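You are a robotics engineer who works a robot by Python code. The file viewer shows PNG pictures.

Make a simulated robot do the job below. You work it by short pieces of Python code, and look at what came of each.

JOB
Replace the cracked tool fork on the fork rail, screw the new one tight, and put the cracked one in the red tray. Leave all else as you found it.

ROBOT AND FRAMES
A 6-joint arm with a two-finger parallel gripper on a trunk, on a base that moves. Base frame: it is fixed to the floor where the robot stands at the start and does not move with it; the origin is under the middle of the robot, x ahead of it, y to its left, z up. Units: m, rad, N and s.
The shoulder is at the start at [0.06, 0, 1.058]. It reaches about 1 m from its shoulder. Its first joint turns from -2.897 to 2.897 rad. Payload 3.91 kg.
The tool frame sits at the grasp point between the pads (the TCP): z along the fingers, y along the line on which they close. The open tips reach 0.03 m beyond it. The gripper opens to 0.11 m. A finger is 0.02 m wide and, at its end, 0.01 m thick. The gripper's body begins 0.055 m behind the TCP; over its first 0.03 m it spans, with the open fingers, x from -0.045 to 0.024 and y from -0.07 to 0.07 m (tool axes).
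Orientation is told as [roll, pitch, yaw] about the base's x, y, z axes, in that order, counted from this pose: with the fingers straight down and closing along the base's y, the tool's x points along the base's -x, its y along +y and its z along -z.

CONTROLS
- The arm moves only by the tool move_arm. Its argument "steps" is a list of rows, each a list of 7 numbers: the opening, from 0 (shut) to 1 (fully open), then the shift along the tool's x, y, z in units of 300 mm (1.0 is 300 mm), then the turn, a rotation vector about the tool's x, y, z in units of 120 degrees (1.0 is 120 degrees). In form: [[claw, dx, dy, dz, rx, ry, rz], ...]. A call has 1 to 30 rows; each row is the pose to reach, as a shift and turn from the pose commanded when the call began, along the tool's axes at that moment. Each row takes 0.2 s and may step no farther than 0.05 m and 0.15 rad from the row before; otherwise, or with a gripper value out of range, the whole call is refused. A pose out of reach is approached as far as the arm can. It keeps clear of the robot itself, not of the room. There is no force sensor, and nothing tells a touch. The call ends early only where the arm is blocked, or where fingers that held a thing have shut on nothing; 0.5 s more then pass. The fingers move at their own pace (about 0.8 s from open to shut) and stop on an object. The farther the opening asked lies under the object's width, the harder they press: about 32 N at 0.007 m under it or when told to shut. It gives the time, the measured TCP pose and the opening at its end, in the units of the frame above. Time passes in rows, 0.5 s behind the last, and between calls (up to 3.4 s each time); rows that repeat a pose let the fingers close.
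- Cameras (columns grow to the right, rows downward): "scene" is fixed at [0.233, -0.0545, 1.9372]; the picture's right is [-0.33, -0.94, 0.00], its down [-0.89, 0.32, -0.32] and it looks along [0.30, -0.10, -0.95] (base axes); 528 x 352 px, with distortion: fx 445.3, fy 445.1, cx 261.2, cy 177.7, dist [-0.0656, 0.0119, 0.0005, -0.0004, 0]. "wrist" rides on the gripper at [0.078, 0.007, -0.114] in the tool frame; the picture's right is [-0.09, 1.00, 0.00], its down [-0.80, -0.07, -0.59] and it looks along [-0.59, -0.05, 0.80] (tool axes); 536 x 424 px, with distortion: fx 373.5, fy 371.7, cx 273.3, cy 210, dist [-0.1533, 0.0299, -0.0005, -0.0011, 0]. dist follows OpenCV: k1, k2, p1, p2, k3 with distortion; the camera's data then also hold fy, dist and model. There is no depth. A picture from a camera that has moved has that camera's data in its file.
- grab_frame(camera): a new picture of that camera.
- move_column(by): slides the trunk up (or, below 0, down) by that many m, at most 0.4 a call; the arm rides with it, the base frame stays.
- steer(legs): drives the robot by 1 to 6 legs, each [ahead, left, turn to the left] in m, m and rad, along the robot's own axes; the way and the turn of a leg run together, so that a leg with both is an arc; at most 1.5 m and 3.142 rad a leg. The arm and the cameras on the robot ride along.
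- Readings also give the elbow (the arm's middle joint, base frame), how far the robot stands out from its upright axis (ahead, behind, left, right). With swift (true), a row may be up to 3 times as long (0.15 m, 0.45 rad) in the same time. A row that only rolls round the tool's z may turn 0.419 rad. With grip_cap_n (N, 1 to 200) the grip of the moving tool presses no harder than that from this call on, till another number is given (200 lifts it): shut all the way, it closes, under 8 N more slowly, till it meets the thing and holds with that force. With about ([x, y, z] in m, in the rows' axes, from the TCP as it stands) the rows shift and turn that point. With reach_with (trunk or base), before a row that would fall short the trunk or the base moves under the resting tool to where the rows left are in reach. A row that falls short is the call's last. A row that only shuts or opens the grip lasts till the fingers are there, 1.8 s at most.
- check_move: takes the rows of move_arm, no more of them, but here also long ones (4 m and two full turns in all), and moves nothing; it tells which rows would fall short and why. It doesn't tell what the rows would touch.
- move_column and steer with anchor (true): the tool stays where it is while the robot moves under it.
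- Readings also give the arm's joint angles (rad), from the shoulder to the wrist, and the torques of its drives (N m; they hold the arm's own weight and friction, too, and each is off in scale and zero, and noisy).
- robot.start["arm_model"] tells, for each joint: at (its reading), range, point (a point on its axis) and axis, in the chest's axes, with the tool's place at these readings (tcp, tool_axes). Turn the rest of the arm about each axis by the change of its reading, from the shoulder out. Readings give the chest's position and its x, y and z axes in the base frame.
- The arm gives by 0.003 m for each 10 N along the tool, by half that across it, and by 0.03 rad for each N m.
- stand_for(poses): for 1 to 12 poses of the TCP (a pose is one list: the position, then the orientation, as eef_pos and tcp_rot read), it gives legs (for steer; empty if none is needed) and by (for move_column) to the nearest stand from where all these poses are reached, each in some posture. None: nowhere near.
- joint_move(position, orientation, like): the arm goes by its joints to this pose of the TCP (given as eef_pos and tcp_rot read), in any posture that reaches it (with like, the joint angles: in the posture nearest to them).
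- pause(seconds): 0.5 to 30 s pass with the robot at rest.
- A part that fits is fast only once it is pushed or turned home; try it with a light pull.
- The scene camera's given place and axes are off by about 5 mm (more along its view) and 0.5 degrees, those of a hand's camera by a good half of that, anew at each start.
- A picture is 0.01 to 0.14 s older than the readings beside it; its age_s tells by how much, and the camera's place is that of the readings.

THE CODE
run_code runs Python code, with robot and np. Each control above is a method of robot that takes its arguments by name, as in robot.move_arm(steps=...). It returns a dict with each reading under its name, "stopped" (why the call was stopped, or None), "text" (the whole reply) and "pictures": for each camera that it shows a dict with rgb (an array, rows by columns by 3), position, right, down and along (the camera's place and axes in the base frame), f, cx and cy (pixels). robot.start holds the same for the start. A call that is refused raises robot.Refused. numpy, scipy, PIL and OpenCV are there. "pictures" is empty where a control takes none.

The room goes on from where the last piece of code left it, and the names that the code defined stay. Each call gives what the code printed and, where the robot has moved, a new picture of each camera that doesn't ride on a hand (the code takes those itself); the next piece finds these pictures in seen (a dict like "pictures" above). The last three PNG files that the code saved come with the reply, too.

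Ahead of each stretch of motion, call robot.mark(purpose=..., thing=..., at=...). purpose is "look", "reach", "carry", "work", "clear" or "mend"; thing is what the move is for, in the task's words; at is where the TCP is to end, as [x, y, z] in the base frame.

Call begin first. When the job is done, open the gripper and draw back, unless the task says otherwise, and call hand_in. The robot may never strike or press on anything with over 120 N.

Request:
begin()

```text
The code runs in /workdir/runs/start0.
t: 0.0
eef_pos: [0.2832, 0.389, 1.1453]
tcp_rot: [-0.002, 0.002, 0.0]
width: 0.1098
joint angles: [-1.192, 0.356, 0.0, 1.438, 0.0, 1.347, 1.192]
joint torques: [-0.11, -15.45, -0.21, -8.41, -0.8, -0.04, 0.06]
elbow: [0.0969, 0.0958, 1.4824]
trunk travel left (down, up): [-0.473, 0.067]
robot x, y, heading: [0.0035, -0.0003, 0.0]
stands out: [0.331, 0.28, 0.46, 0.28]
chest position: [0.0002, 0.0014, 1.0583]
chest axes: [[1.0, 0.0, -0.0001], [0.0, 1.0, -0.0012], [0.0001, 0.0012, 1.0]]
at 0 s; pictures: scene
```

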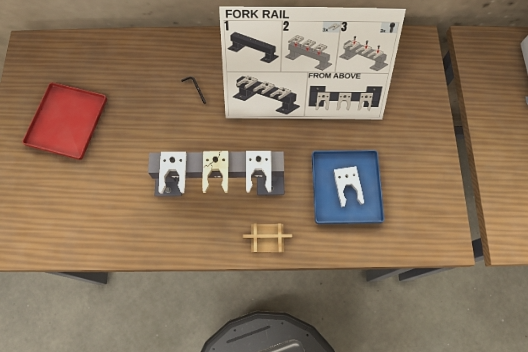

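```python
from PIL import Image
import cv2, json
print(robot.start.keys())
for k,v in robot.start.items():
    if k not in('pictures','text'): print(k,v)
p=robot.start['pictures']['scene']
print({k:v for k,v in p.items() if k!='rgb'})
im=Image.fromarray(p['rgb'])
im.resize((528*3,352*3),Image.LANCZOS).save('s.png')
im.crop((210,0,420,130)).resize((210*7,130*7),Image.LANCZOS).save('sign.png')
r=robot.grab_frame(camera='wrist')
print(r['text'])
w=r['pictures']['wrist']
print({k:v for k,v in w.items() if k!='rgb'})
Image.fromarray(w['rgb']).resize((536*2,424*2),Image.LANCZOS).save('w.png')
```

```text
dict_keys(['stopped', 'text', 't', 'eef_pos', 'tcp_rot', 'width', 'joint angles', 'joint torques', 'elbow', 'trunk travel left (down, up)', 'robot x, y, heading', 'stands out', 'chest position', 'chest axes', 'pictures', 'arm_model'])
stopped None
t 0.0
eef_pos [0.2832, 0.389, 1.1453]
tcp_rot [-0.002, 0.002, 0.0]
width 0.1098
joint angles [-1.192, 0.356, 0.0, 1.438, 0.0, 1.347, 1.192]
joint torques [-0.11, -15.45, -0.21, -8.41, -0.8, -0.04, 0.06]
elbow [0.0969, 0.0958, 1.4824]
trunk travel left (down, up) [-0.473, 0.067]
robot x, y, heading [0.0035, -0.0003, 0.0]
stands out [0.331, 0.28, 0.46, 0.28]
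chest position [0.0002, 0.0014, 1.0583]
chest axes [[1.0, 0.0, -0.0001], [0.0, 1.0, -0.0012], [0.0001, 0.0012, 1.0]]
arm_model {'at': [-1.19119, 0.35657, 0.0, 1.43815, 0.0, 1.34687, 1.19119], 'range': [[-2.86234, 2.86234], [-1.46608, 2.05949], [0.0, 0.0], [0.03491, 2.6529], [-2.86234, 2.86234], [-2.00713, 2.00713], [-3.00197, 3.00197]], 'point': [[0.06, -0.001, -0.1799], [0.0599, -0.0012, 0.0001], [0.0766, 0.0404, 0.1211], [0.0982, 0.0941, 0.4206], [0.1357, 0.1883, 0.3464], [0.2846, 0.3859, 0.2923], [0.2846, 0.386, 0.2223]], 'axis': [[0.0001, 0.0012, -1.0], [-0.9288, 0.3705, 0.0004], [0.0, 0.0, 0.0], [-0.9288, 0.3705, 0.0004], [0.3613, 0.9059, -0.2209], [-0.9288, 0.3705, 0.0003], [0.0001, 0.0012, -1.0]], 'slides': [False, False, False, False, False, False, False], 'tcp': [0.2846, 0.3861, 0.0873], 'tool_axes': [[-1.0, 0.0, -0.0001], [0.0, 1.0, 0.0012], [0.0001, 0.0012, -1.0]]}
{'position': array([ 0.233 , -0.0545,  1.9372]), 'right': array([-0.3326, -0.9431,  0.    ]), 'down': array([-0.8948,  0.3156, -0.3158]), 'along': array([ 0.2978, -0.105 , -0.9488]), 'f': 445.3, 'cx': 261.2, 'cy': 177.7, 'fy': 445.1, 'dist': array([-0.0656,  0.0119,  0.0005, -0.0004,  0.    ]), 'model': 'radial', 'age_s': 0.1}
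taken
{'position': array([0.207 , 0.3952, 1.2578]), 'right': array([ 0.0873,  0.9962, -0.0016]), 'down': array([ 0.8012, -0.0692,  0.5944]), 'along': array([ 0.592 , -0.0532, -0.8041]), 'f': 373.5, 'cx': 273.3, 'cy': 210.0, 'fy': 371.7, 'dist': array([-0.1533,  0.0299, -0.0005, -0.0011,  0.    ]), 'model': 'radial', 'age_s': 0.023}
at 0 s; pictures: s.png, sign.png, w.png
```

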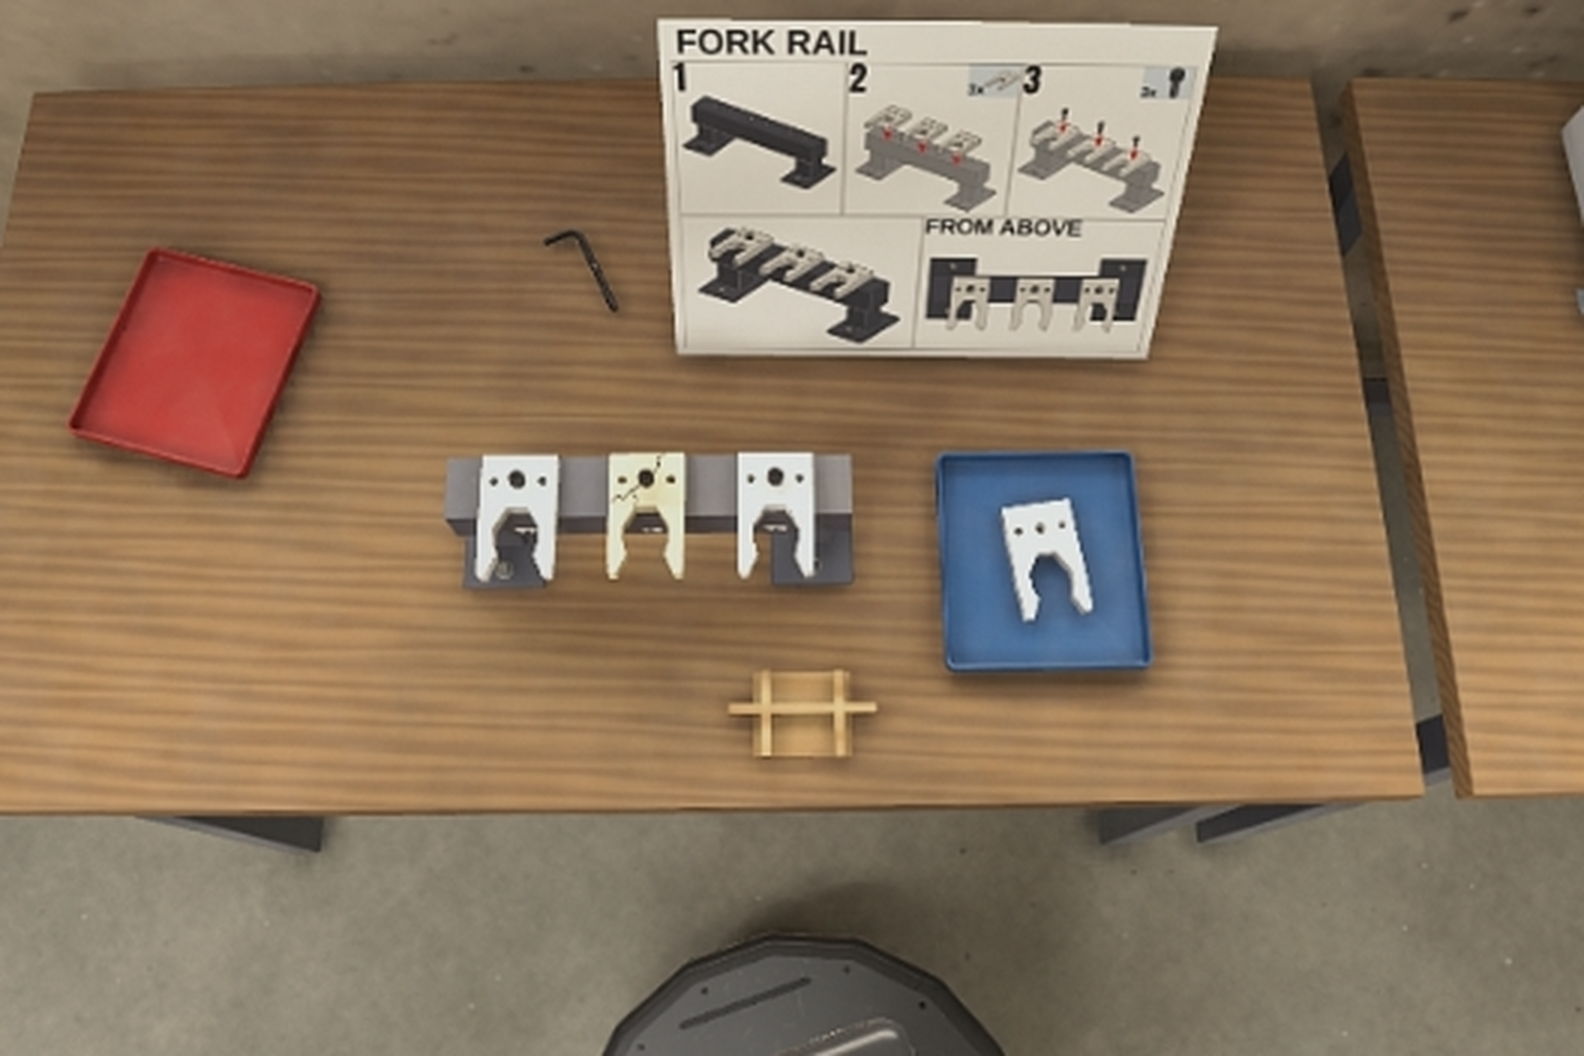

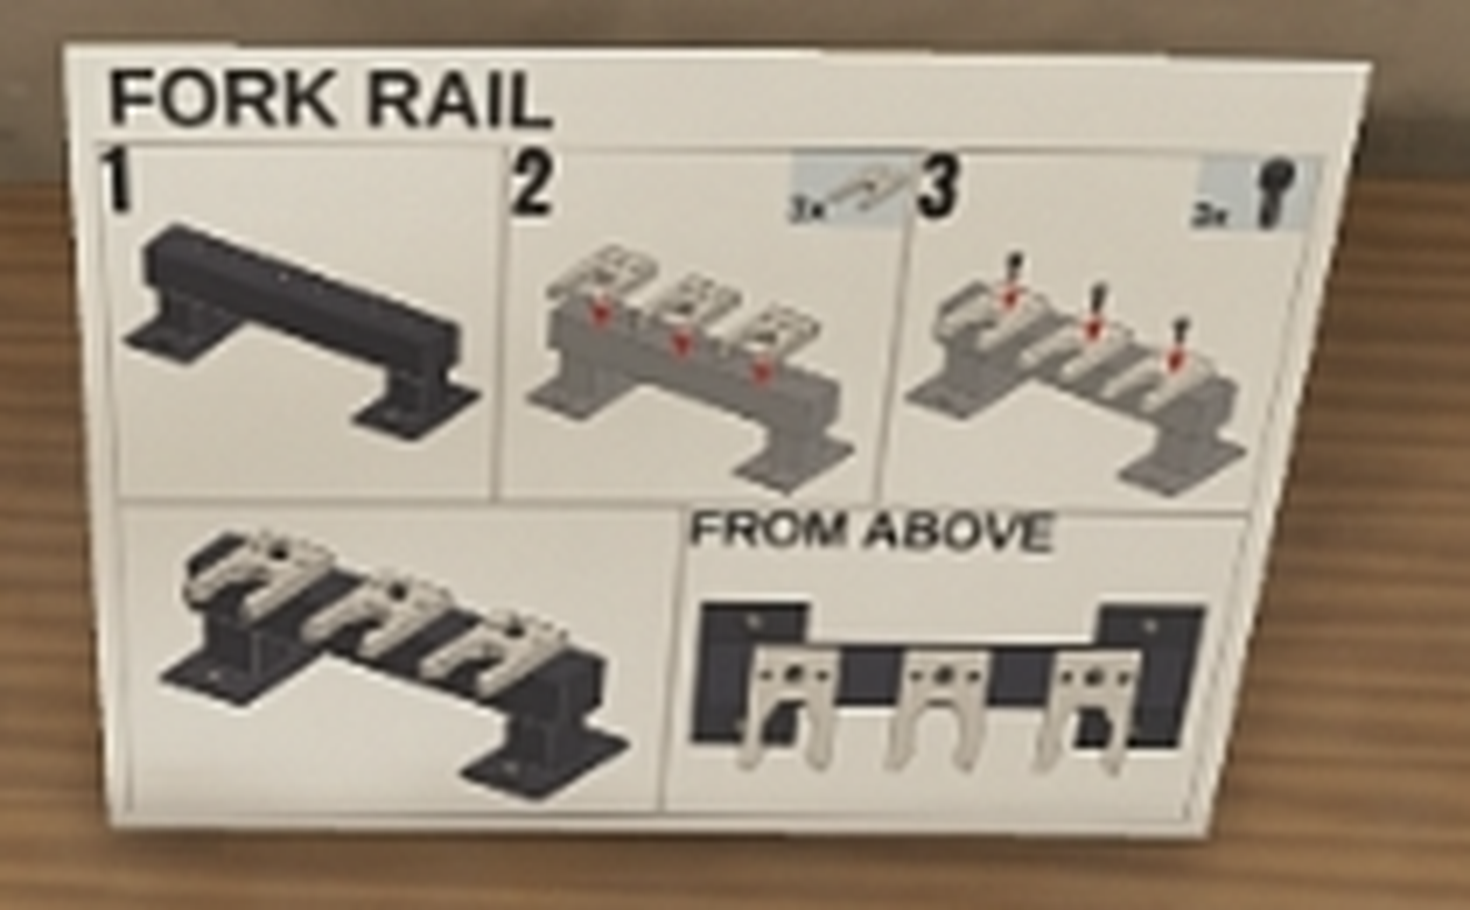

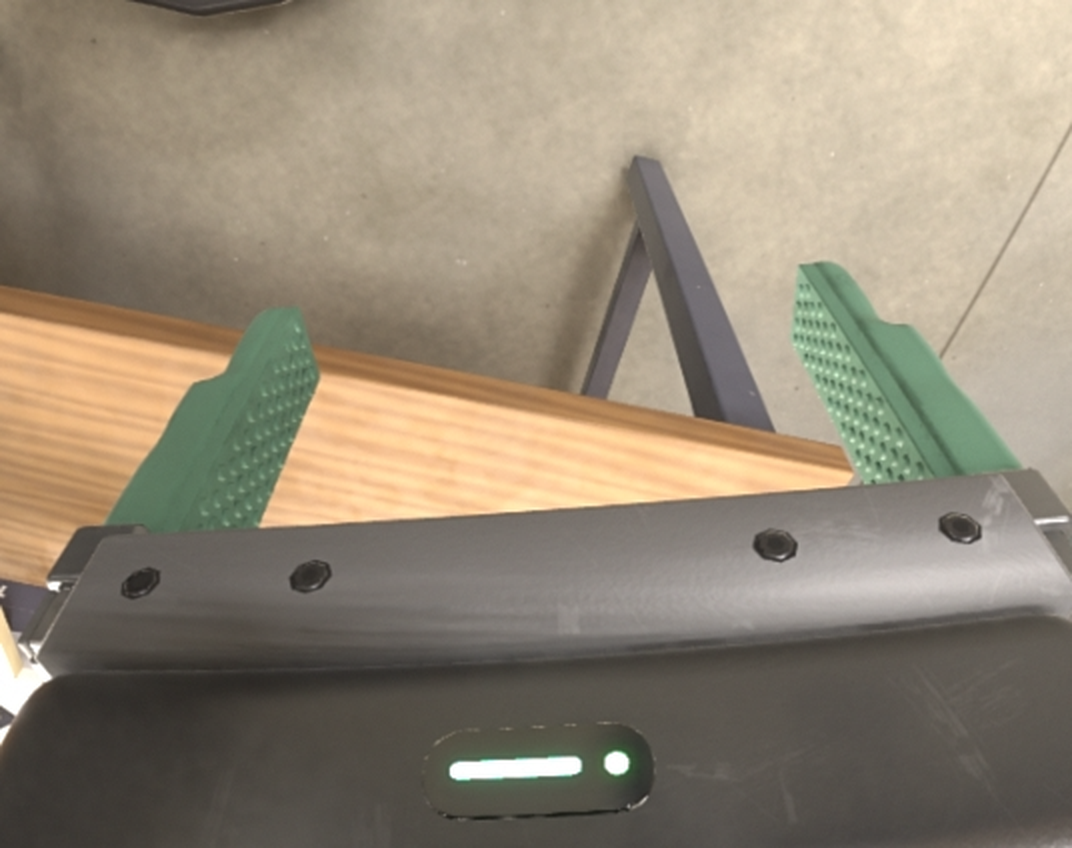

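```python
def grab(cam,n=1):
    acc=None
    for i in range(n):
        r=robot.grab_frame(camera=cam); p=r['pictures'][cam]
        acc=p['rgb'].astype(float) if acc is None else acc+p['rgb']
    p=dict(p); p['rgb']=np.clip(acc/n+.5,0,255).astype(np.uint8); p['r']=r
    return p
S0=grab('scene',6)
print(S0['r']['text'], S0['r'].keys())
def crop(p,box,z,name,gamma=1.0,grid=None):
    a=p['rgb'][box[1]:box[3],box[0]:box[2]]
    a=(255*(a/255.)**gamma).astype(np.uint8)
    a=cv2.resize(a,None,fx=z,fy=z,interpolation=cv2.INTER_CUBIC)
    if grid:
        for u in range((box[0]//grid+1)*grid,box[2],grid):
            x=int((u-box[0]+.5)*z); cv2.line(a,(x,0),(x,10),(255,255,0),1); cv2.putText(a,str(u),(x-12,24),0,.45,(255,255,0),1)
        for v in range((box[1]//grid+1)*grid,box[3],grid):
            y=int((v-box[1]+.5)*z); cv2.line(a,(0,y),(10,y),(255,255,0),1); cv2.putText(a,str(v),(12,y+4),0,.45,(255,255,0),1)
    Image.fromarray(a).save(name)
crop(S0,(140,135,300,210),9,'a.png',grid=10)
crop(S0,(230,140,400,270),8,'b.png',grid=10)
crop(S0,(165,60,225,120),14,'c.png',grid=10)
```

```text
taken dict_keys(['stopped', 'text', 'taken', 'pictures'])
at 0 s; pictures: a.png, b.png, c.png
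```

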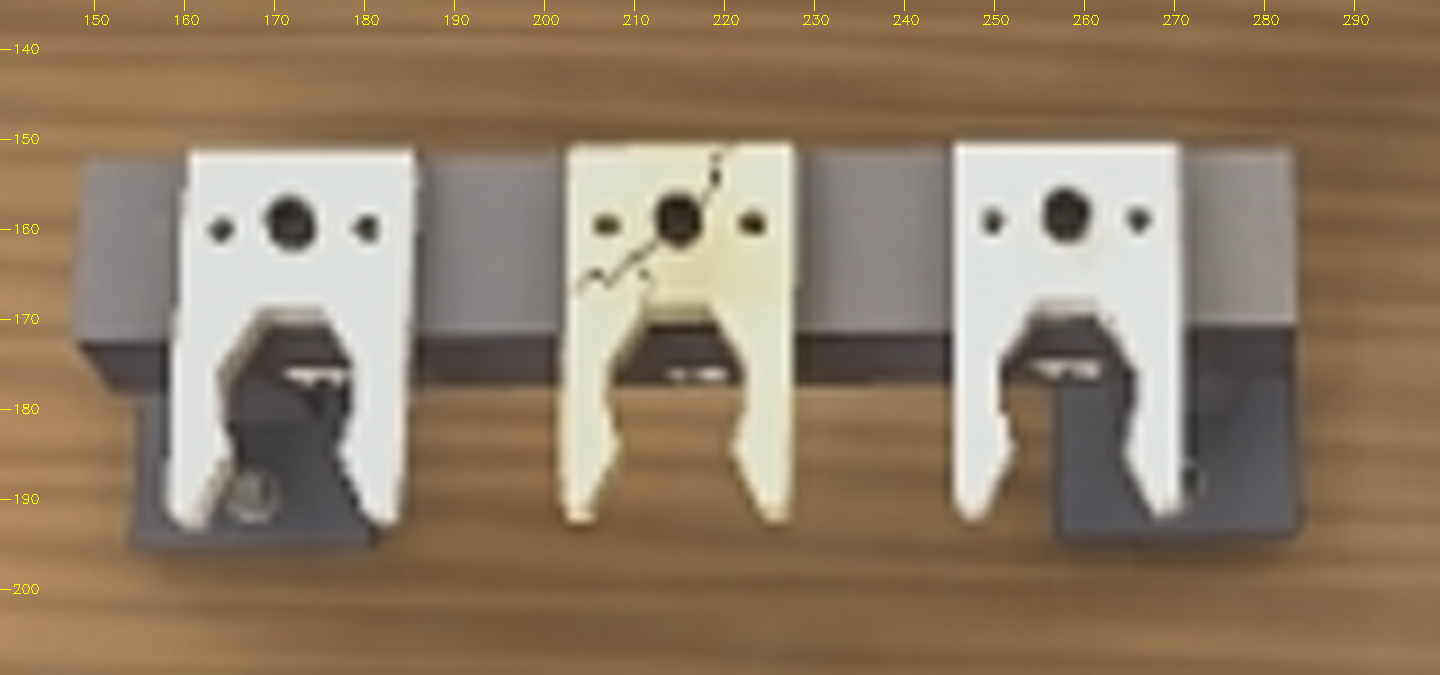

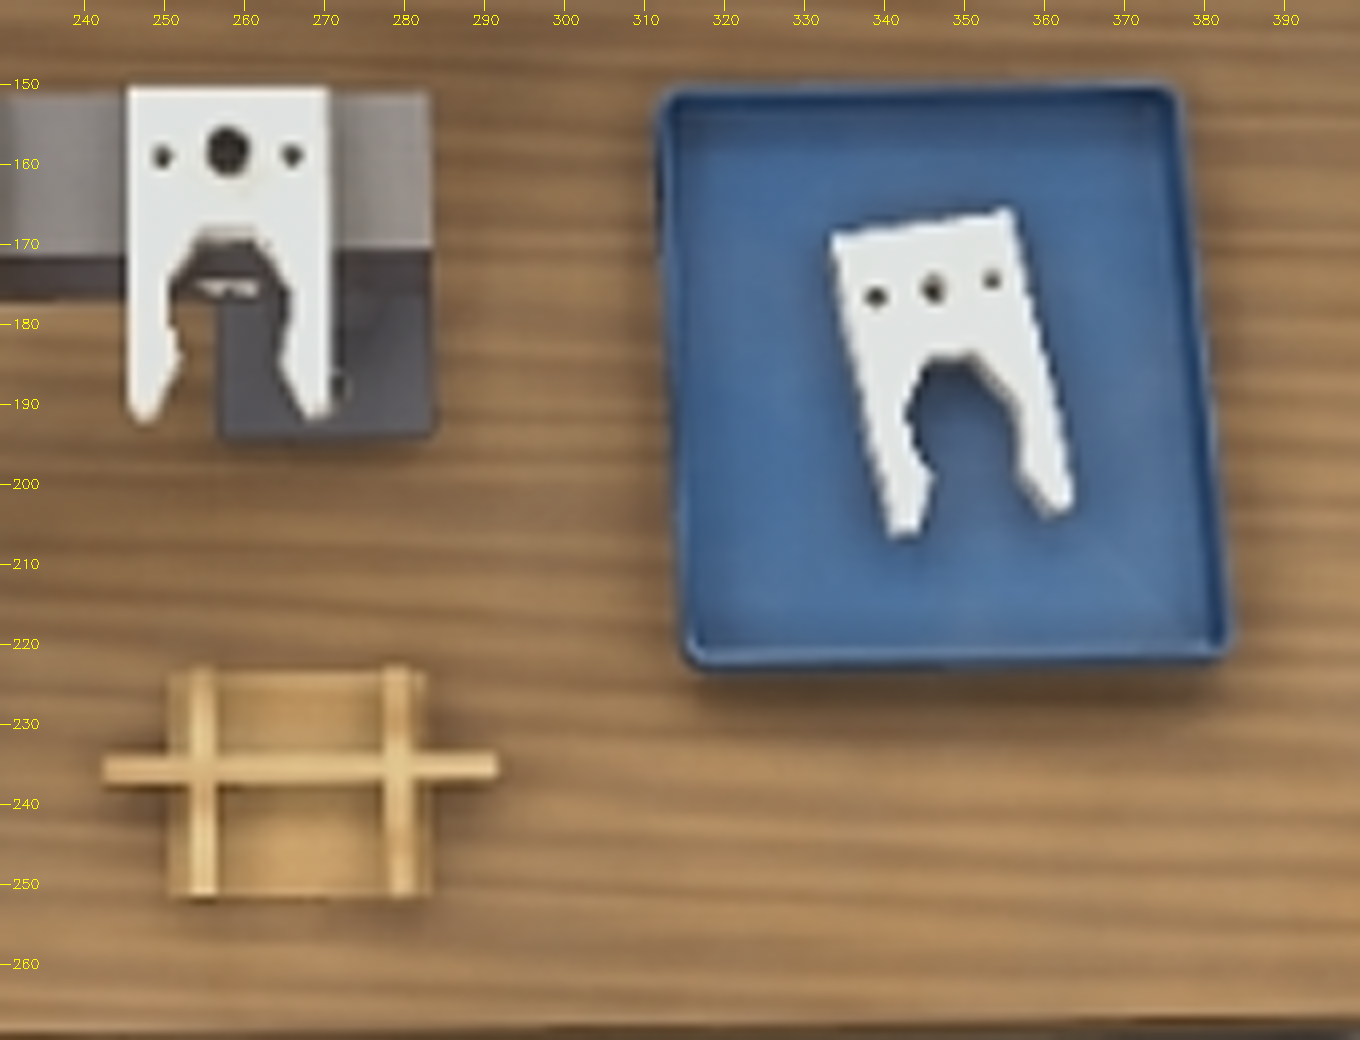

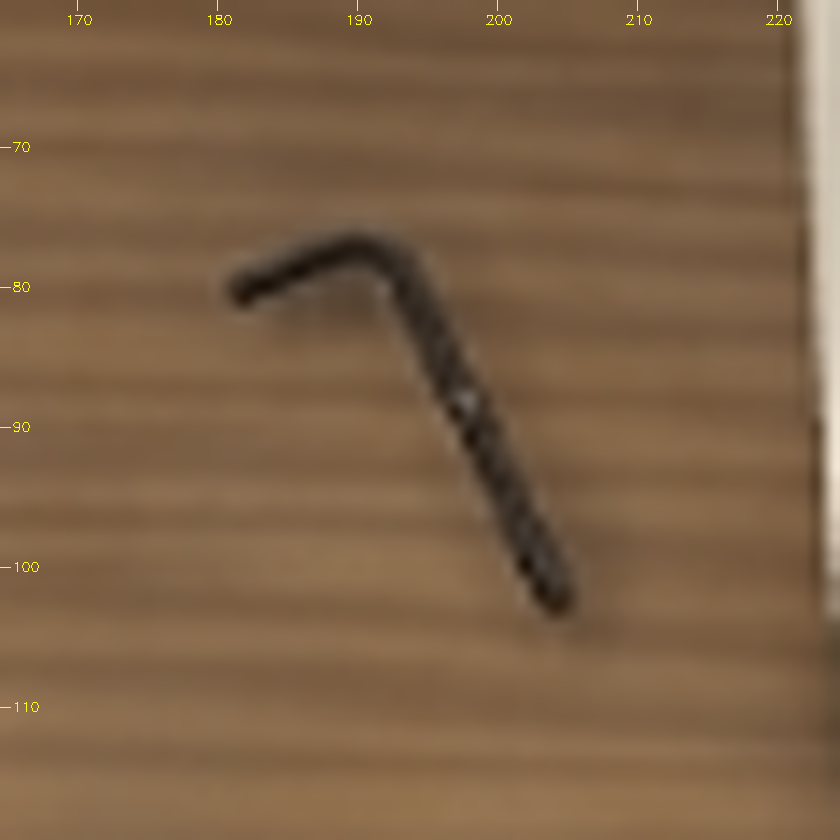

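```python
from scipy.spatial.transform import Rotation as Rot
np.set_printoptions(precision=4,suppress=True,linewidth=160)
def Kof(p): return np.array([[p['f'],0,p['cx']],[0,p['fy'],p['cy']],[0,0,1.]])
def Rc(p):
    M=np.stack([p['right'],p['down'],p['along']],1); u,s,vt=np.linalg.svd(M); return u@vt
def ray(p,uv):
    n=cv2.undistortPointsIter(np.array([[uv]],float),Kof(p),np.array(p['dist']),None,None,(3,50,1e-9))[0,0]
    d=Rc(p)@np.array([n[0],n[1],1]); return np.array(p['position']),d/np.linalg.norm(d)
def onz(p,uv,z):
    o,d=ray(p,uv); return o+d*(z-o[2])/d[2]
def proj(p,X):
    X=np.atleast_2d(np.array(X,float)); Y=(X-p['position'])@Rc(p)
    return cv2.projectPoints(Y,np.zeros(3),np.zeros(3),Kof(p),np.array(p['dist']))[0][:,0]
def tri(obs):
    A=np.zeros((3,3));b=np.zeros(3)
    for p,uv in obs:
        o,d=ray(p,uv);M=np.eye(3)-np.outer(d,d);A+=M;b+=M@o
    X=np.linalg.solve(A,b)
    return X,[np.round(proj(p,X)[0]-uv,1) for p,uv in obs]
W0=grab('wrist',4)
crop(W0,(0,120,536,424),3,'a.png',grid=20)
crop(S0,(0,240,528,300),3,'b.png',grid=20)
for z in (.7,.75,.8,.85,.9,.95):
    a=onz(S0,(10,269.5),z);b=onz(S0,(200,268.3),z)
    d=(b-a)/np.linalg.norm(b-a);n=np.array([-d[1],d[0],0])
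    print(z,a,b,[(onz(W0,uv,z)-a)@n for uv in [(5,156),(250,200),(400,230)]])
```

```text
0.7 [0.5999 0.5615 0.7   ] [0.4295 0.0548 0.7   ] [np.float64(0.07763489770606778), np.float64(0.06951344239435672), np.float64(0.07060291532509531)]
0.75 [0.585  0.5366 0.75  ] [0.4215 0.0504 0.75  ] [np.float64(0.04816642045512831), np.float64(0.04077295504227984), np.float64(0.041764769947674356)]
0.8 [0.5702 0.5117 0.8   ] [0.4136 0.0459 0.8   ] [np.float64(0.01869794320418888), np.float64(0.012032467690202935), np.float64(0.012926624570253495)]
0.85 [0.5554 0.4868 0.85  ] [0.4056 0.0415 0.85  ] [np.float64(-0.010770534046750612), np.float64(-0.016708019661873793), np.float64(-0.01591152080716743)]
0.9 [0.5406 0.4619 0.9   ] [0.3977 0.0371 0.9   ] [np.float64(-0.04023901129769004), np.float64(-0.04544850701395072), np.float64(-0.04474966618458837)]
0.95 [0.5257 0.437  0.95  ] [0.3898 0.0327 0.95  ] [np.float64(-0.06970748854862951), np.float64(-0.07418899436602758), np.float64(-0.07358781156200943)]
at 0 s; pictures: a.png, b.png
```

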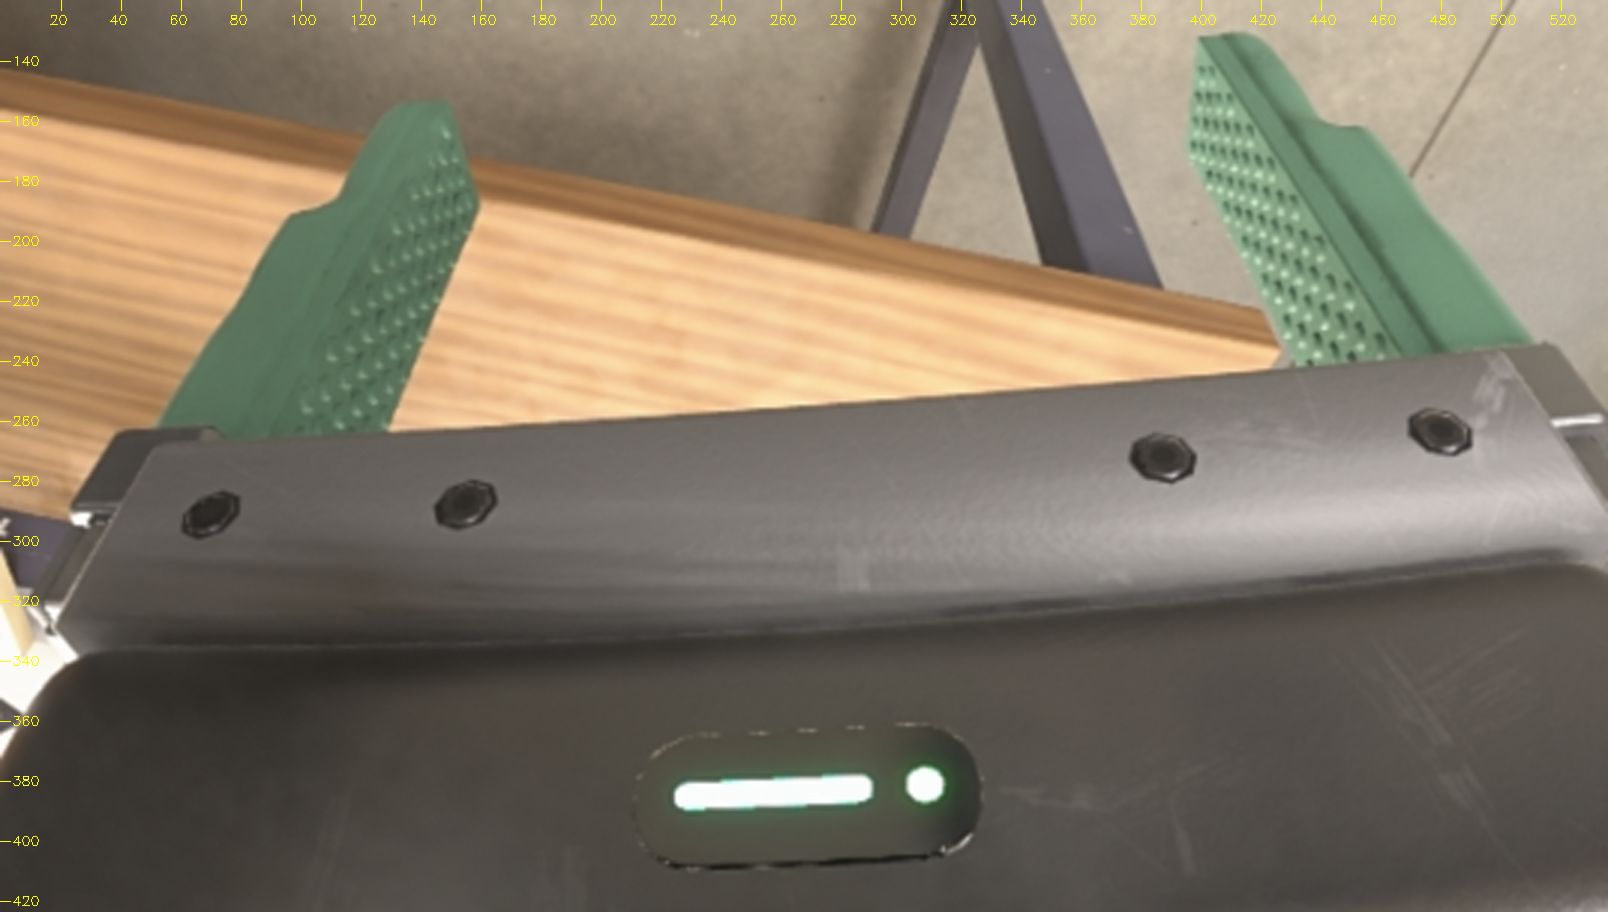

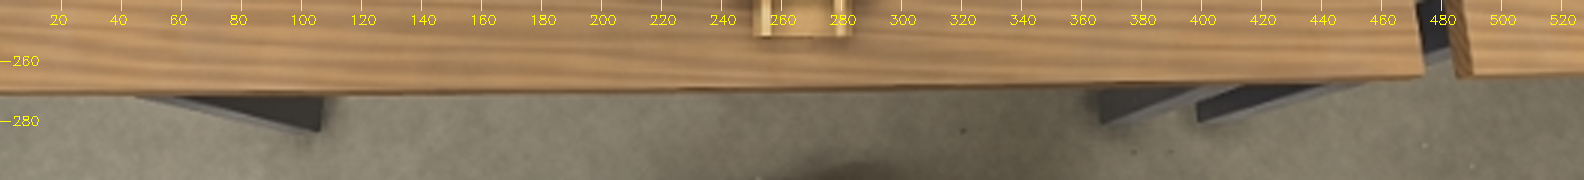

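```python
zt=.82
for n,uv,z in [('key short end',(181,80.5),zt),('key bend',(192,76.3),zt),('key long end',(204.5,103.3),zt),
  ('screwL',(171.7,159.4),.92),('screwM',(214.9,159),.92),('screwR',(257.9,158.3),.92),
  ('forkM tl',(202.5,150.7),.92),('forkM tr',(227.8,150.5),.92),('forkM bl',(203.5,192.5),.92),
  ('new tl',(333.3,168.7),zt+.01),('new tr',(356,165.5),zt+.01),('new bl',(341,206.5),zt+.01),('new hole',(346.2,175.7),zt+.01),('new h1',(339,176.5),zt+.01),('new h2',(353.5,174.5),zt+.01),
  ('wood',(251,251.5),zt),('wood',(283,251.5),zt),('wood',(251,223.5),zt),('wood',(242.5,236),zt+.03),('wood',(291.5,235),zt+.03),
  ('red',(65,121),zt),('sign bl',(226,118),zt),('sign br',(382,119),zt),('foot',(154.3,195.5),zt),('foot',(284,194),zt)]:
    print(n,onz(S0,uv,z))
for z in (.9,1.0,1.05,1.1): print(onz(S0,(219,6),z),onz(S0,(406,9),z))
```

```text
key short end [ 0.9374 -0.0591  0.82  ]
key bend [ 0.94   -0.0928  0.82  ]
key long end [ 0.8445 -0.1013  0.82  ]
screwL [0.6697 0.0238 0.92  ]
screwM [ 0.6353 -0.0764  0.92  ]
screwR [ 0.6021 -0.1761  0.92  ]
forkM tl [ 0.6664 -0.0542  0.92  ]
forkM tr [ 0.6461 -0.1131  0.92  ]
forkM bl [ 0.5629 -0.025   0.92  ]
new tl [ 0.5408 -0.3651  0.83  ]
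new tr [ 0.5291 -0.4256  0.83  ]
new bl [ 0.4386 -0.3446  0.83  ]
new hole [ 0.5114 -0.3898  0.83  ]
new h1 [ 0.5157 -0.371   0.83  ]
new h2 [ 0.508  -0.4094  0.83  ]
wood [ 0.408  -0.0891  0.82  ]
wood [ 0.3813 -0.1648  0.82  ]
wood [ 0.4758 -0.1125  0.82  ]
wood [ 0.4465 -0.0809  0.85  ]
wood [ 0.4086 -0.1958  0.85  ]
red [0.9244 0.2842 0.82  ]
sign bl [ 0.7807 -0.1442  0.82  ]
sign br [ 0.6343 -0.5527  0.82  ]
foot [0.6305 0.1022 0.82  ]
foot [ 0.5215 -0.2194  0.82  ]
[ 1.0854 -0.2276  0.9   ] [ 0.9012 -0.7301  0.9   ]
[ 1.0032 -0.2109  1.    ] [ 0.8368 -0.665   1.    ]
[ 0.9622 -0.2026  1.05  ] [ 0.8046 -0.6324  1.05  ]
[ 0.9211 -0.1942  1.1   ] [ 0.7724 -0.5998  1.1   ]
at 0 s; pictures: none, as the robot has not moved
```

```python
R0=np.diag([-1.,1,-1])
def Rof(rpy): return Rot.from_euler('xyz',rpy).as_matrix()@R0
def rpyof(R): return Rot.from_matrix(R@R0).as_euler('xyz')
def Rz(a): return Rot.from_euler('z',a).as_matrix()
def Rv(v): return Rot.from_rotvec(v).as_matrix()
rad=np.radians; deg=np.degrees
AM=robot.start['arm_model']
def fk(q,full=False):
    T=np.eye(4); pts=[]
    for i in range(7):
        a=np.array(AM['axis'][i]);p=np.array(AM['point'][i])
        pts.append(T[:3,:3]@p+T[:3,3])
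        if np.linalg.norm(a)<.5: continue
        R=Rv(a/np.linalg.norm(a)*(q[i]-AM['at'][i]));M=np.eye(4);M[:3,:3]=R;M[:3,3]=p-R@p;T=T@M
    P=T[:3,:3]@np.array(AM['tcp'])+T[:3,3];R=T[:3,:3]@np.array(AM['tool_axes']).T
    return (P,R,np.array(pts)) if full else (P,R)
from scipy.optimize import least_squares
idx=[0,1,3,4,5,6]
def ik(P,R,q0,chest,head=0.):
    Pc=Rz(-head)@(np.array(P)-chest);Rr=Rz(-head)@R
    def f(x):
        q=np.zeros(7);q[idx]=x;p,r=fk(q)
        return np.r_[p-Pc,.3*Rot.from_matrix(r@Rr.T).as_rotvec()]
    lo=np.array(AM['range'])[idx,0];hi=np.array(AM['range'])[idx,1]
    s=least_squares(f,np.clip(np.array(q0)[idx],lo+1e-3,hi-1e-3),bounds=(lo,hi))
    q=np.zeros(7);q[idx]=s.x
    return q,np.linalg.norm(s.fun)
poses=[[0.94,-0.075,0.85,0,0,1.57],[0.92,0.28,0.87,0,0,-0.3],[0.635,-0.076,0.95,0,0,-0.32],[0.51,-0.39,0.86,0,0,-0.2]]
print(robot.stand_for(poses=poses))
for ps in poses:
    print(ik(ps[:3],Rof(ps[3:]),[0,.8,0,1,0,1.3,0],np.array([.15,0,1.058])))
```

```text
{'stopped': None, 'text': 'legs: [[0.3, 0.075, 0.0]]\nby: -0.2', 'legs': [[0.3, 0.075, 0.0]], 'by': -0.2, 'pictures': {}}
(array([ 0.012 ,  1.3185,  0.    ,  0.5669, -0.0013,  1.2563, -1.5816]), np.float64(2.2857408014314706e-08))
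(array([-0.4624,  1.3923,  0.    ,  0.3456, -0.001 ,  1.4043,  0.7626]), np.float64(1.3711646726577803e-09))
(array([ 0.0224,  0.6017,  0.    ,  1.7365, -0.0017,  0.8035,  0.2988]), np.float64(4.410156086150129e-09))
(array([ 0.7806,  0.867 ,  0.    ,  1.5827, -0.0015,  0.6912, -0.5794]), np.float64(1.9145887376960757e-14))
at 0 s; pictures: scene
```

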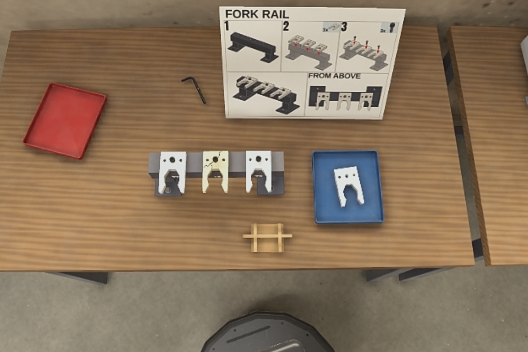

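```python
robot.mark(purpose='reach',thing='hex key',at=[0.443,0.469,1.145])
r=robot.steer(legs=[[0.16,0.08,0.0]])
print(r['text'])
W1=grab('wrist',4); S1=grab('scene',6)
print({k:v for k,v in S1.items() if k not in('rgb','r')})
crop(W1,(0,0,536,424),2,'a.png',grid=40)
```

```text
t: 1.9
eef_pos: [0.4478, 0.4689, 1.1451]
tcp_rot: [-0.002, 0.0, -0.004]
width: 0.1098
joint angles: [-1.192, 0.356, 0.0, 1.436, 0.0, 1.349, 1.192]
joint torques: [-0.41, -15.6, -0.23, -8.56, -0.79, 0.0, 0.04]
elbow: [0.2592, 0.1753, 1.4792]
trunk travel left (down, up): [-0.473, 0.067]
robot x, y, heading: [0.1626, 0.0752, -0.006]
stands out: [0.331, 0.28, 0.461, 0.28]
chest position: [0.163, 0.0834, 1.0578]
chest axes: [[1.0, -0.0026, -0.0002], [0.0026, 1.0, -0.0013], [0.0002, 0.0013, 1.0]]
{'position': array([ 0.233 , -0.0545,  1.9372]), 'right': array([-0.3326, -0.9431,  0.    ]), 'down': array([-0.8948,  0.3156, -0.3158]), 'along': array([ 0.2978, -0.105 , -0.9488]), 'f': 445.3, 'cx': 261.2, 'cy': 177.7, 'fy': 445.1, 'dist': array([-0.0656,  0.0119,  0.0005, -0.0004,  0.    ]), 'model': 'radial', 'age_s': 0.098}
at 2 s; pictures: scene, a.png
```

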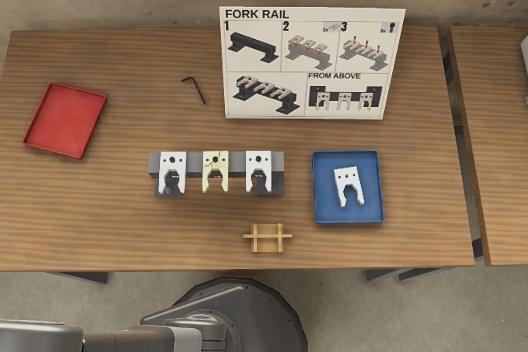

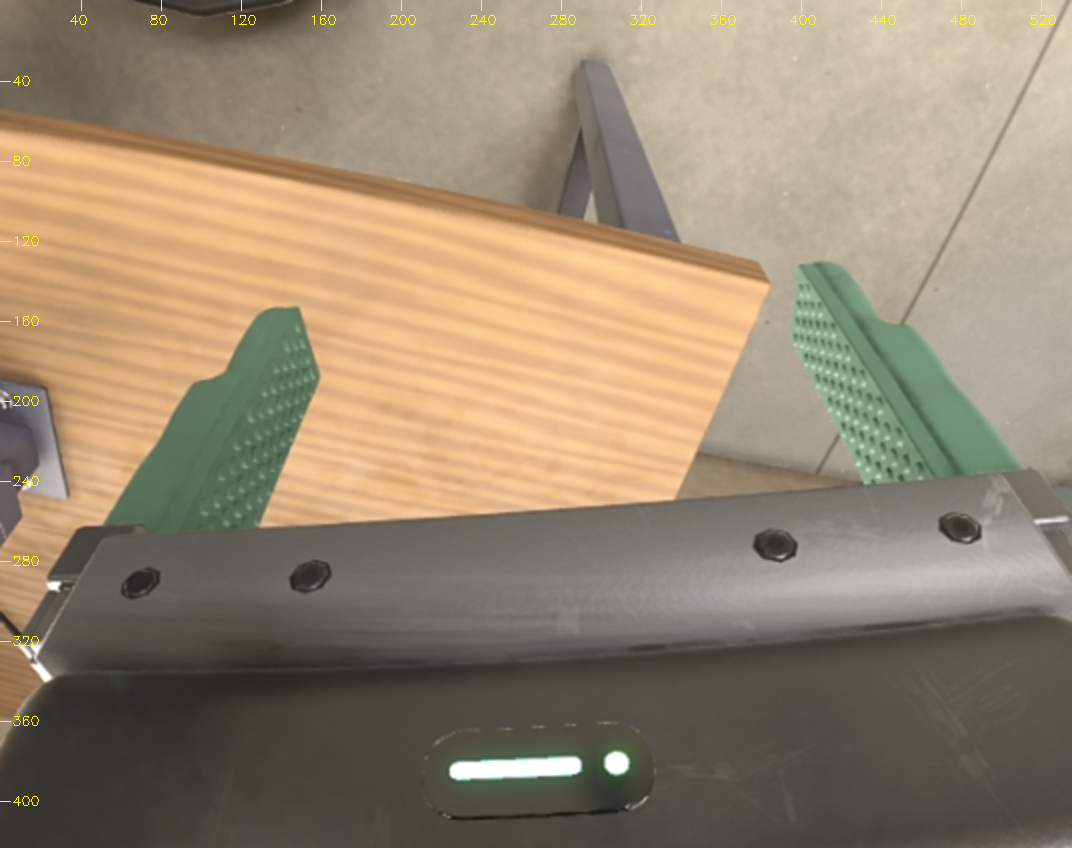

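```python
from scipy.spatial.transform import Slerp
CH=np.array([0.162,0.081,1.058])
class St: pass
st=St(); st.P=CH+np.array(AM['tcp']); st.R=R0.copy(); st.w=0.11; st.r=r; st.log=[]
def mount(p,r):
    R=Rof(r['tcp_rot']); return R.T@(p['position']-np.array(r['eef_pos'])),R.T@Rc(p)
print(mount(W0,robot.start)); print(mount(W1,r))
def rows_of(poses):
    out=[]
    for P,R,w in poses:
        d=st.R.T@(np.array(P)-st.P)/.3; rv=Rot.from_matrix(st.R.T@R).as_rotvec()/rad(120)
        out.append([float(np.clip(w/.11,0,1))]+[float(x) for x in d]+[float(x) for x in rv])
    return out
def path(wps,v=.04,om=.12,ease=True,rnd=0):
    pts=[(st.P,st.R,st.w)]+[(np.array(P,float),R,w) for P,R,w in wps]
    L=[max(np.linalg.norm(b[0]-a[0])/v,Rot.from_matrix(a[1].T@b[1]).magnitude()/om,1e-3) for a,b in zip(pts,pts[1:])]
    s=np.r_[0,np.cumsum(L)];T=s[-1]
    n=max(1,int(np.ceil(T)))
    while True:
        wt=np.ones(n)
        if ease and n>=3: wt[0]=.55;wt[-1]=.45
        if T*wt.max()/wt.sum()<=1.0001: break
        n+=1
    u=np.clip(np.cumsum(wt)/wt.sum()*T,0,T)
    sl=Slerp(s,Rot.from_matrix([p[1] for p in pts]))
    PP=np.array([p[0] for p in pts]);ww=[p[2] for p in pts]
    at=lambda x:np.array([np.interp(x,s,PP[:,k]) for k in range(3)])
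    out=[]
    for x in u:
        h=min(rnd,x,T-x)
        P=np.mean([at(x+e*h) for e in np.linspace(-1,1,9)],0)
        out.append((P,sl(x).as_matrix(),float(np.interp(x,s,ww))))
    return out
def meas(r):
    P,R=fk(r['joint angles']); return P+CH+np.array([0,0,0.067-r['trunk travel left (down, up)'][1]]),R
def report(r):
    P,R=meas(r)
    print('t',r['t'],'stop',r['stopped'],'w',r['width'],'cmd',st.P,'rpy',deg(rpyof(st.R)).round(1))
    print('   fk-cmd mm',((P-st.P)*1e3).round(1),'rot',deg(Rot.from_matrix(R@st.R.T).as_rotvec()).round(2),'eef-cmd',((np.array(r['eef_pos'])-st.P)*1e3).round(1),'trunk',r['trunk travel left (down, up)'])
    print('   q',r['joint angles'],'tau',r['joint torques'])
def run(poses,quiet=False,**kw):
    for i in range(0,len(poses),30):
        ch=poses[i:i+30]
        r=robot.move_arm(steps=rows_of(ch),**kw)
        st.r=r; st.P,st.R,st.w=np.array(ch[-1][0]),ch[-1][1],ch[-1][2]
        st.log.append((st.P,st.R,{k:v for k,v in r.items() if k!='pictures'}))
        if r['stopped']:
            report(r); print(r['text']); st.P,st.R=meas(r); raise RuntimeError('stopped')
    if not quiet: report(r)
    return r
def go(wps,v=.04,om=.12,rnd=0,quiet=False,**kw): return run(path(wps,v,om,rnd=rnd),quiet=quiet,**kw)
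def Ry(yaw_deg): return Rz(rad(yaw_deg))@R0
robot.mark(purpose='reach',thing='hex key',at=[0.45,0.0,1.09])
r=go([([0.45,0.0,1.09],Ry(-30),.11)],v=.045)
print(r['text'],r['pictures'].keys())
def wr(n=4):
    p=grab('wrist',n); p['P'],p['R'],p['rd']=st.P.copy(),st.R.copy(),st.r
    return p
W2=wr(); print(mount(W2,r))
crop(W2,(0,0,536,300),3,'a.png',grid=20)
```

```text
(array([ 0.0764,  0.006 , -0.1124]), array([[-0.0873, -0.8   , -0.5936],
       [ 0.9962, -0.0704, -0.0516],
       [-0.0005, -0.5959,  0.8031]]))
(array([ 0.078 ,  0.0061, -0.1128]), array([[-0.0876, -0.8017, -0.5913],
       [ 0.9962, -0.0701, -0.0526],
       [ 0.0007, -0.5936,  0.8047]]))
t 4.7 stop None w 0.1098 cmd [0.45 0.   1.09] rpy [  0.   0. -30.]
   fk-cmd mm [-0.8 -0.3  0.3] rot [ 0.08  0.13 -0.14] eef-cmd [-0.1  0.8  0.6] trunk [-0.473, 0.067]
   q [0.065, -0.066, 0.0, 2.044, 0.0, 1.166, 0.461] tau [-0.75, -2.84, -0.37, -7.84, -0.79, -0.11, 0.09]
t: 4.7
eef_pos: [0.4499, 0.0008, 1.0906]
tcp_rot: [-0.002, 0.002, -0.529]
width: 0.1098
joint angles: [0.065, -0.066, 0.0, 2.044, 0.0, 1.166, 0.461]
joint torques: [-0.75, -2.84, -0.37, -7.84, -0.79, -0.11, 0.09]
elbow: [0.1458, 0.0836, 1.4812]
joints allow a turn about the tool's z of: [2.443, -3.316]
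trunk travel left (down, up): [-0.473, 0.067]
robot x, y, heading: [0.1627, 0.0752, -0.006]
stands out: [0.336, 0.28, 0.28, 0.28]
chest position: [0.1617, 0.0799, 1.0596]
chest axes: [[1.0, -0.0025, 0.0002], [0.0025, 1.0, 0.0001], [-0.0002, -0.0001, 1.0]] dict_keys([])
(array([ 0.0777,  0.0058, -0.113 ]), array([[-0.0873, -0.8015, -0.5915],
       [ 0.9962, -0.07  , -0.0521],
       [ 0.0003, -0.5938,  0.8046]]))
at 5 s; pictures: scene, a.png
```

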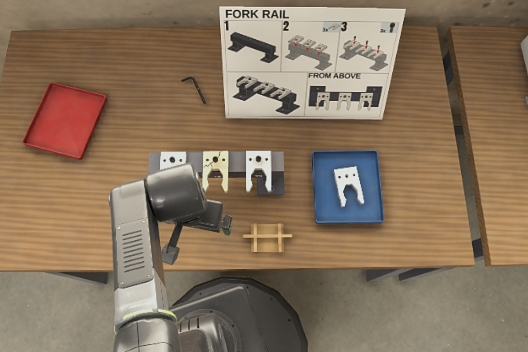

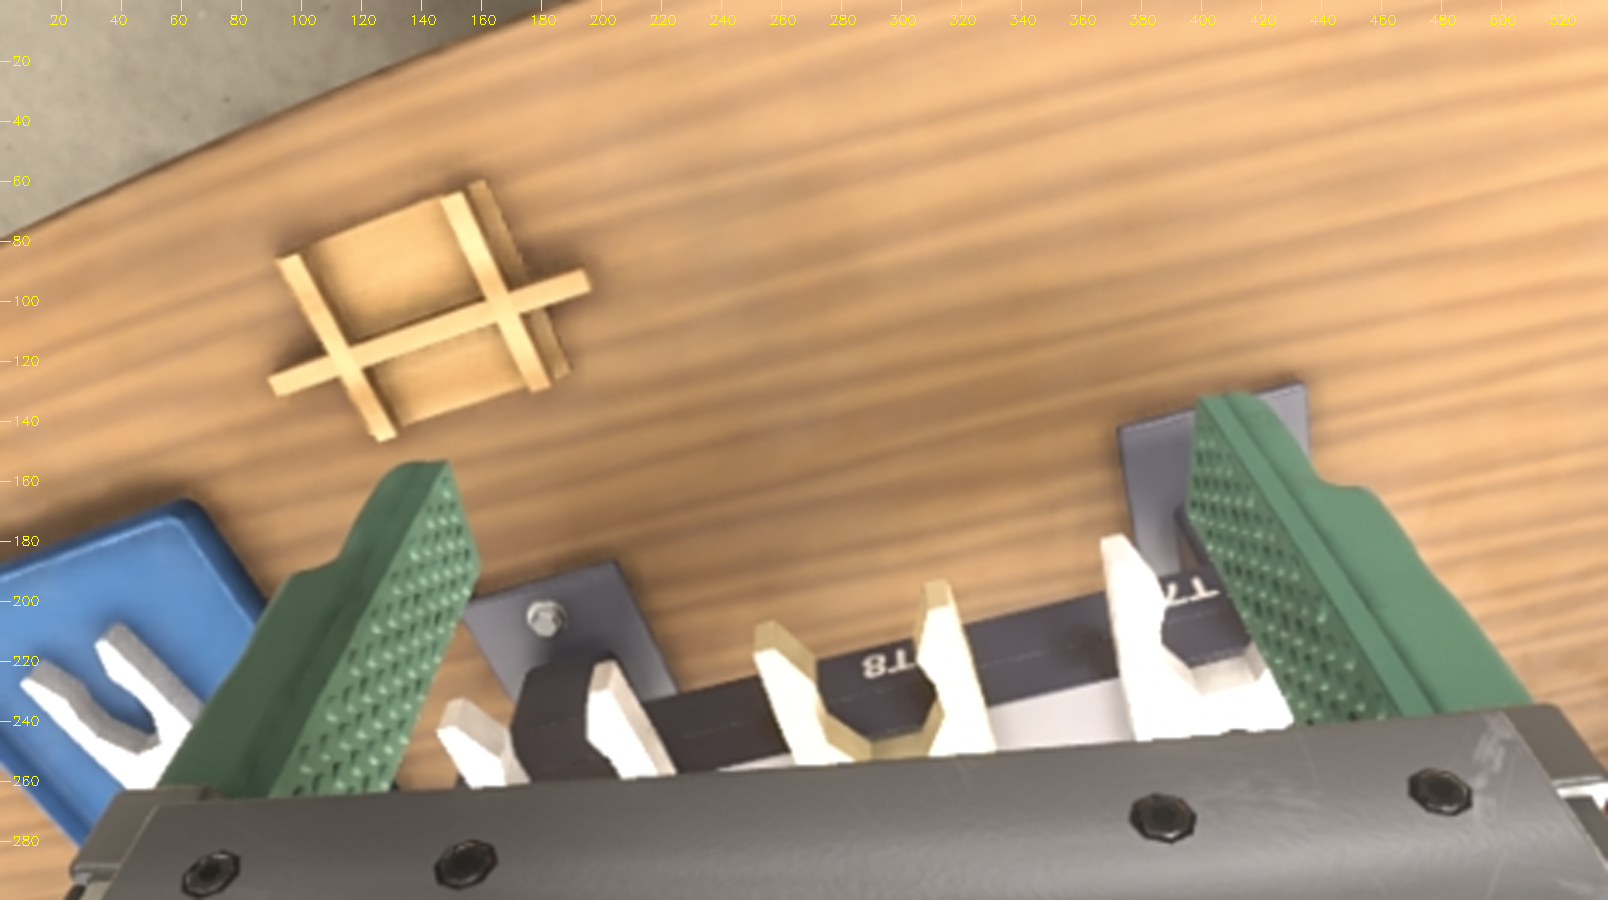

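```python
W1['P']=CH+np.array(AM['tcp']);W1['R']=R0
for p in (W1,W2):
    print(p['R'].T@(p['position']-p['P']), p['R'].T@Rc(p))
print(tri([(W2,(254.5,217)),(S0,(225.5,191.5))]))
print(tri([(W2,(312,203.5)),(S0,(203.7,191.5))]))
print(tri([(W2,(204.5,187)),(S0,(257,194))]))
print(tri([(W2,(371.5,142)),(S0,(181.5,195))]))
print(tri([(W2,(434.5,127.5)),(S0,(154.3,195.3)),(W1,(22.5,194))]))
```

```text
[ 0.0768  0.0084 -0.1126] [[-0.0916 -0.8014 -0.5911]
 [ 0.9958 -0.0721 -0.0566]
 [ 0.0027 -0.5938  0.8046]]
[ 0.0779  0.0071 -0.1137] [[-0.0927 -0.8023 -0.5896]
 [ 0.9957 -0.0732 -0.0569]
 [ 0.0025 -0.5924  0.8057]]
(array([ 0.5335, -0.076 ,  0.9572]), [array([3.2, 1.7]), array([1. , 0.9])])
(array([ 0.5512, -0.0295,  0.9543]), [array([4.1, 1.2]), array([1.3, 0.7])])
(array([ 0.5323, -0.1515,  0.8478]), [array([3.2, 2.8]), array([1. , 1.6])])
(array([0.6089, 0.0315, 0.8109]), [array([3.4, 0. ]), array([1.5, 0.3])])
(array([0.6139, 0.0953, 0.8476]), [array([2.9, 3.1]), array([1.8, 2.2]), array([1.6, 1.6])])
at 5 s; pictures: none, as the robot has not moved
```

```python
robot.mark(purpose='reach',thing='hex key',at=[0.585,-0.055,1.03])
r=go([([0.585,-0.055,1.03],Ry(-35),.09)])
W3=wr(8)
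crop(W3,(0,0,536,300),3,'a.png',grid=20)
p=W3;print(p['R'].T@(p['position']-p['P']), p['R'].T@Rc(p))
```

```text
t 7.1 stop None w 0.0892 cmd [ 0.585 -0.055  1.03 ] rpy [  0.   0. -35.]
   fk-cmd mm [-1.9  0.7  1.5] rot [0.01 0.2  0.06] eef-cmd [ 0.1 -0.2  1.8] trunk [-0.473, 0.067]
   q [0.185, 0.368, 0.0, 1.789, -0.002, 0.988, 0.426] tau [-0.32, -13.78, -0.33, -6.57, -0.67, -0.03, 0.08]
[ 0.0771  0.0069 -0.1154] [[-0.0914 -0.8017 -0.5907]
 [ 0.9958 -0.0724 -0.0558]
 [ 0.002  -0.5933  0.805 ]]
at 7 s; pictures: scene, a.png
```

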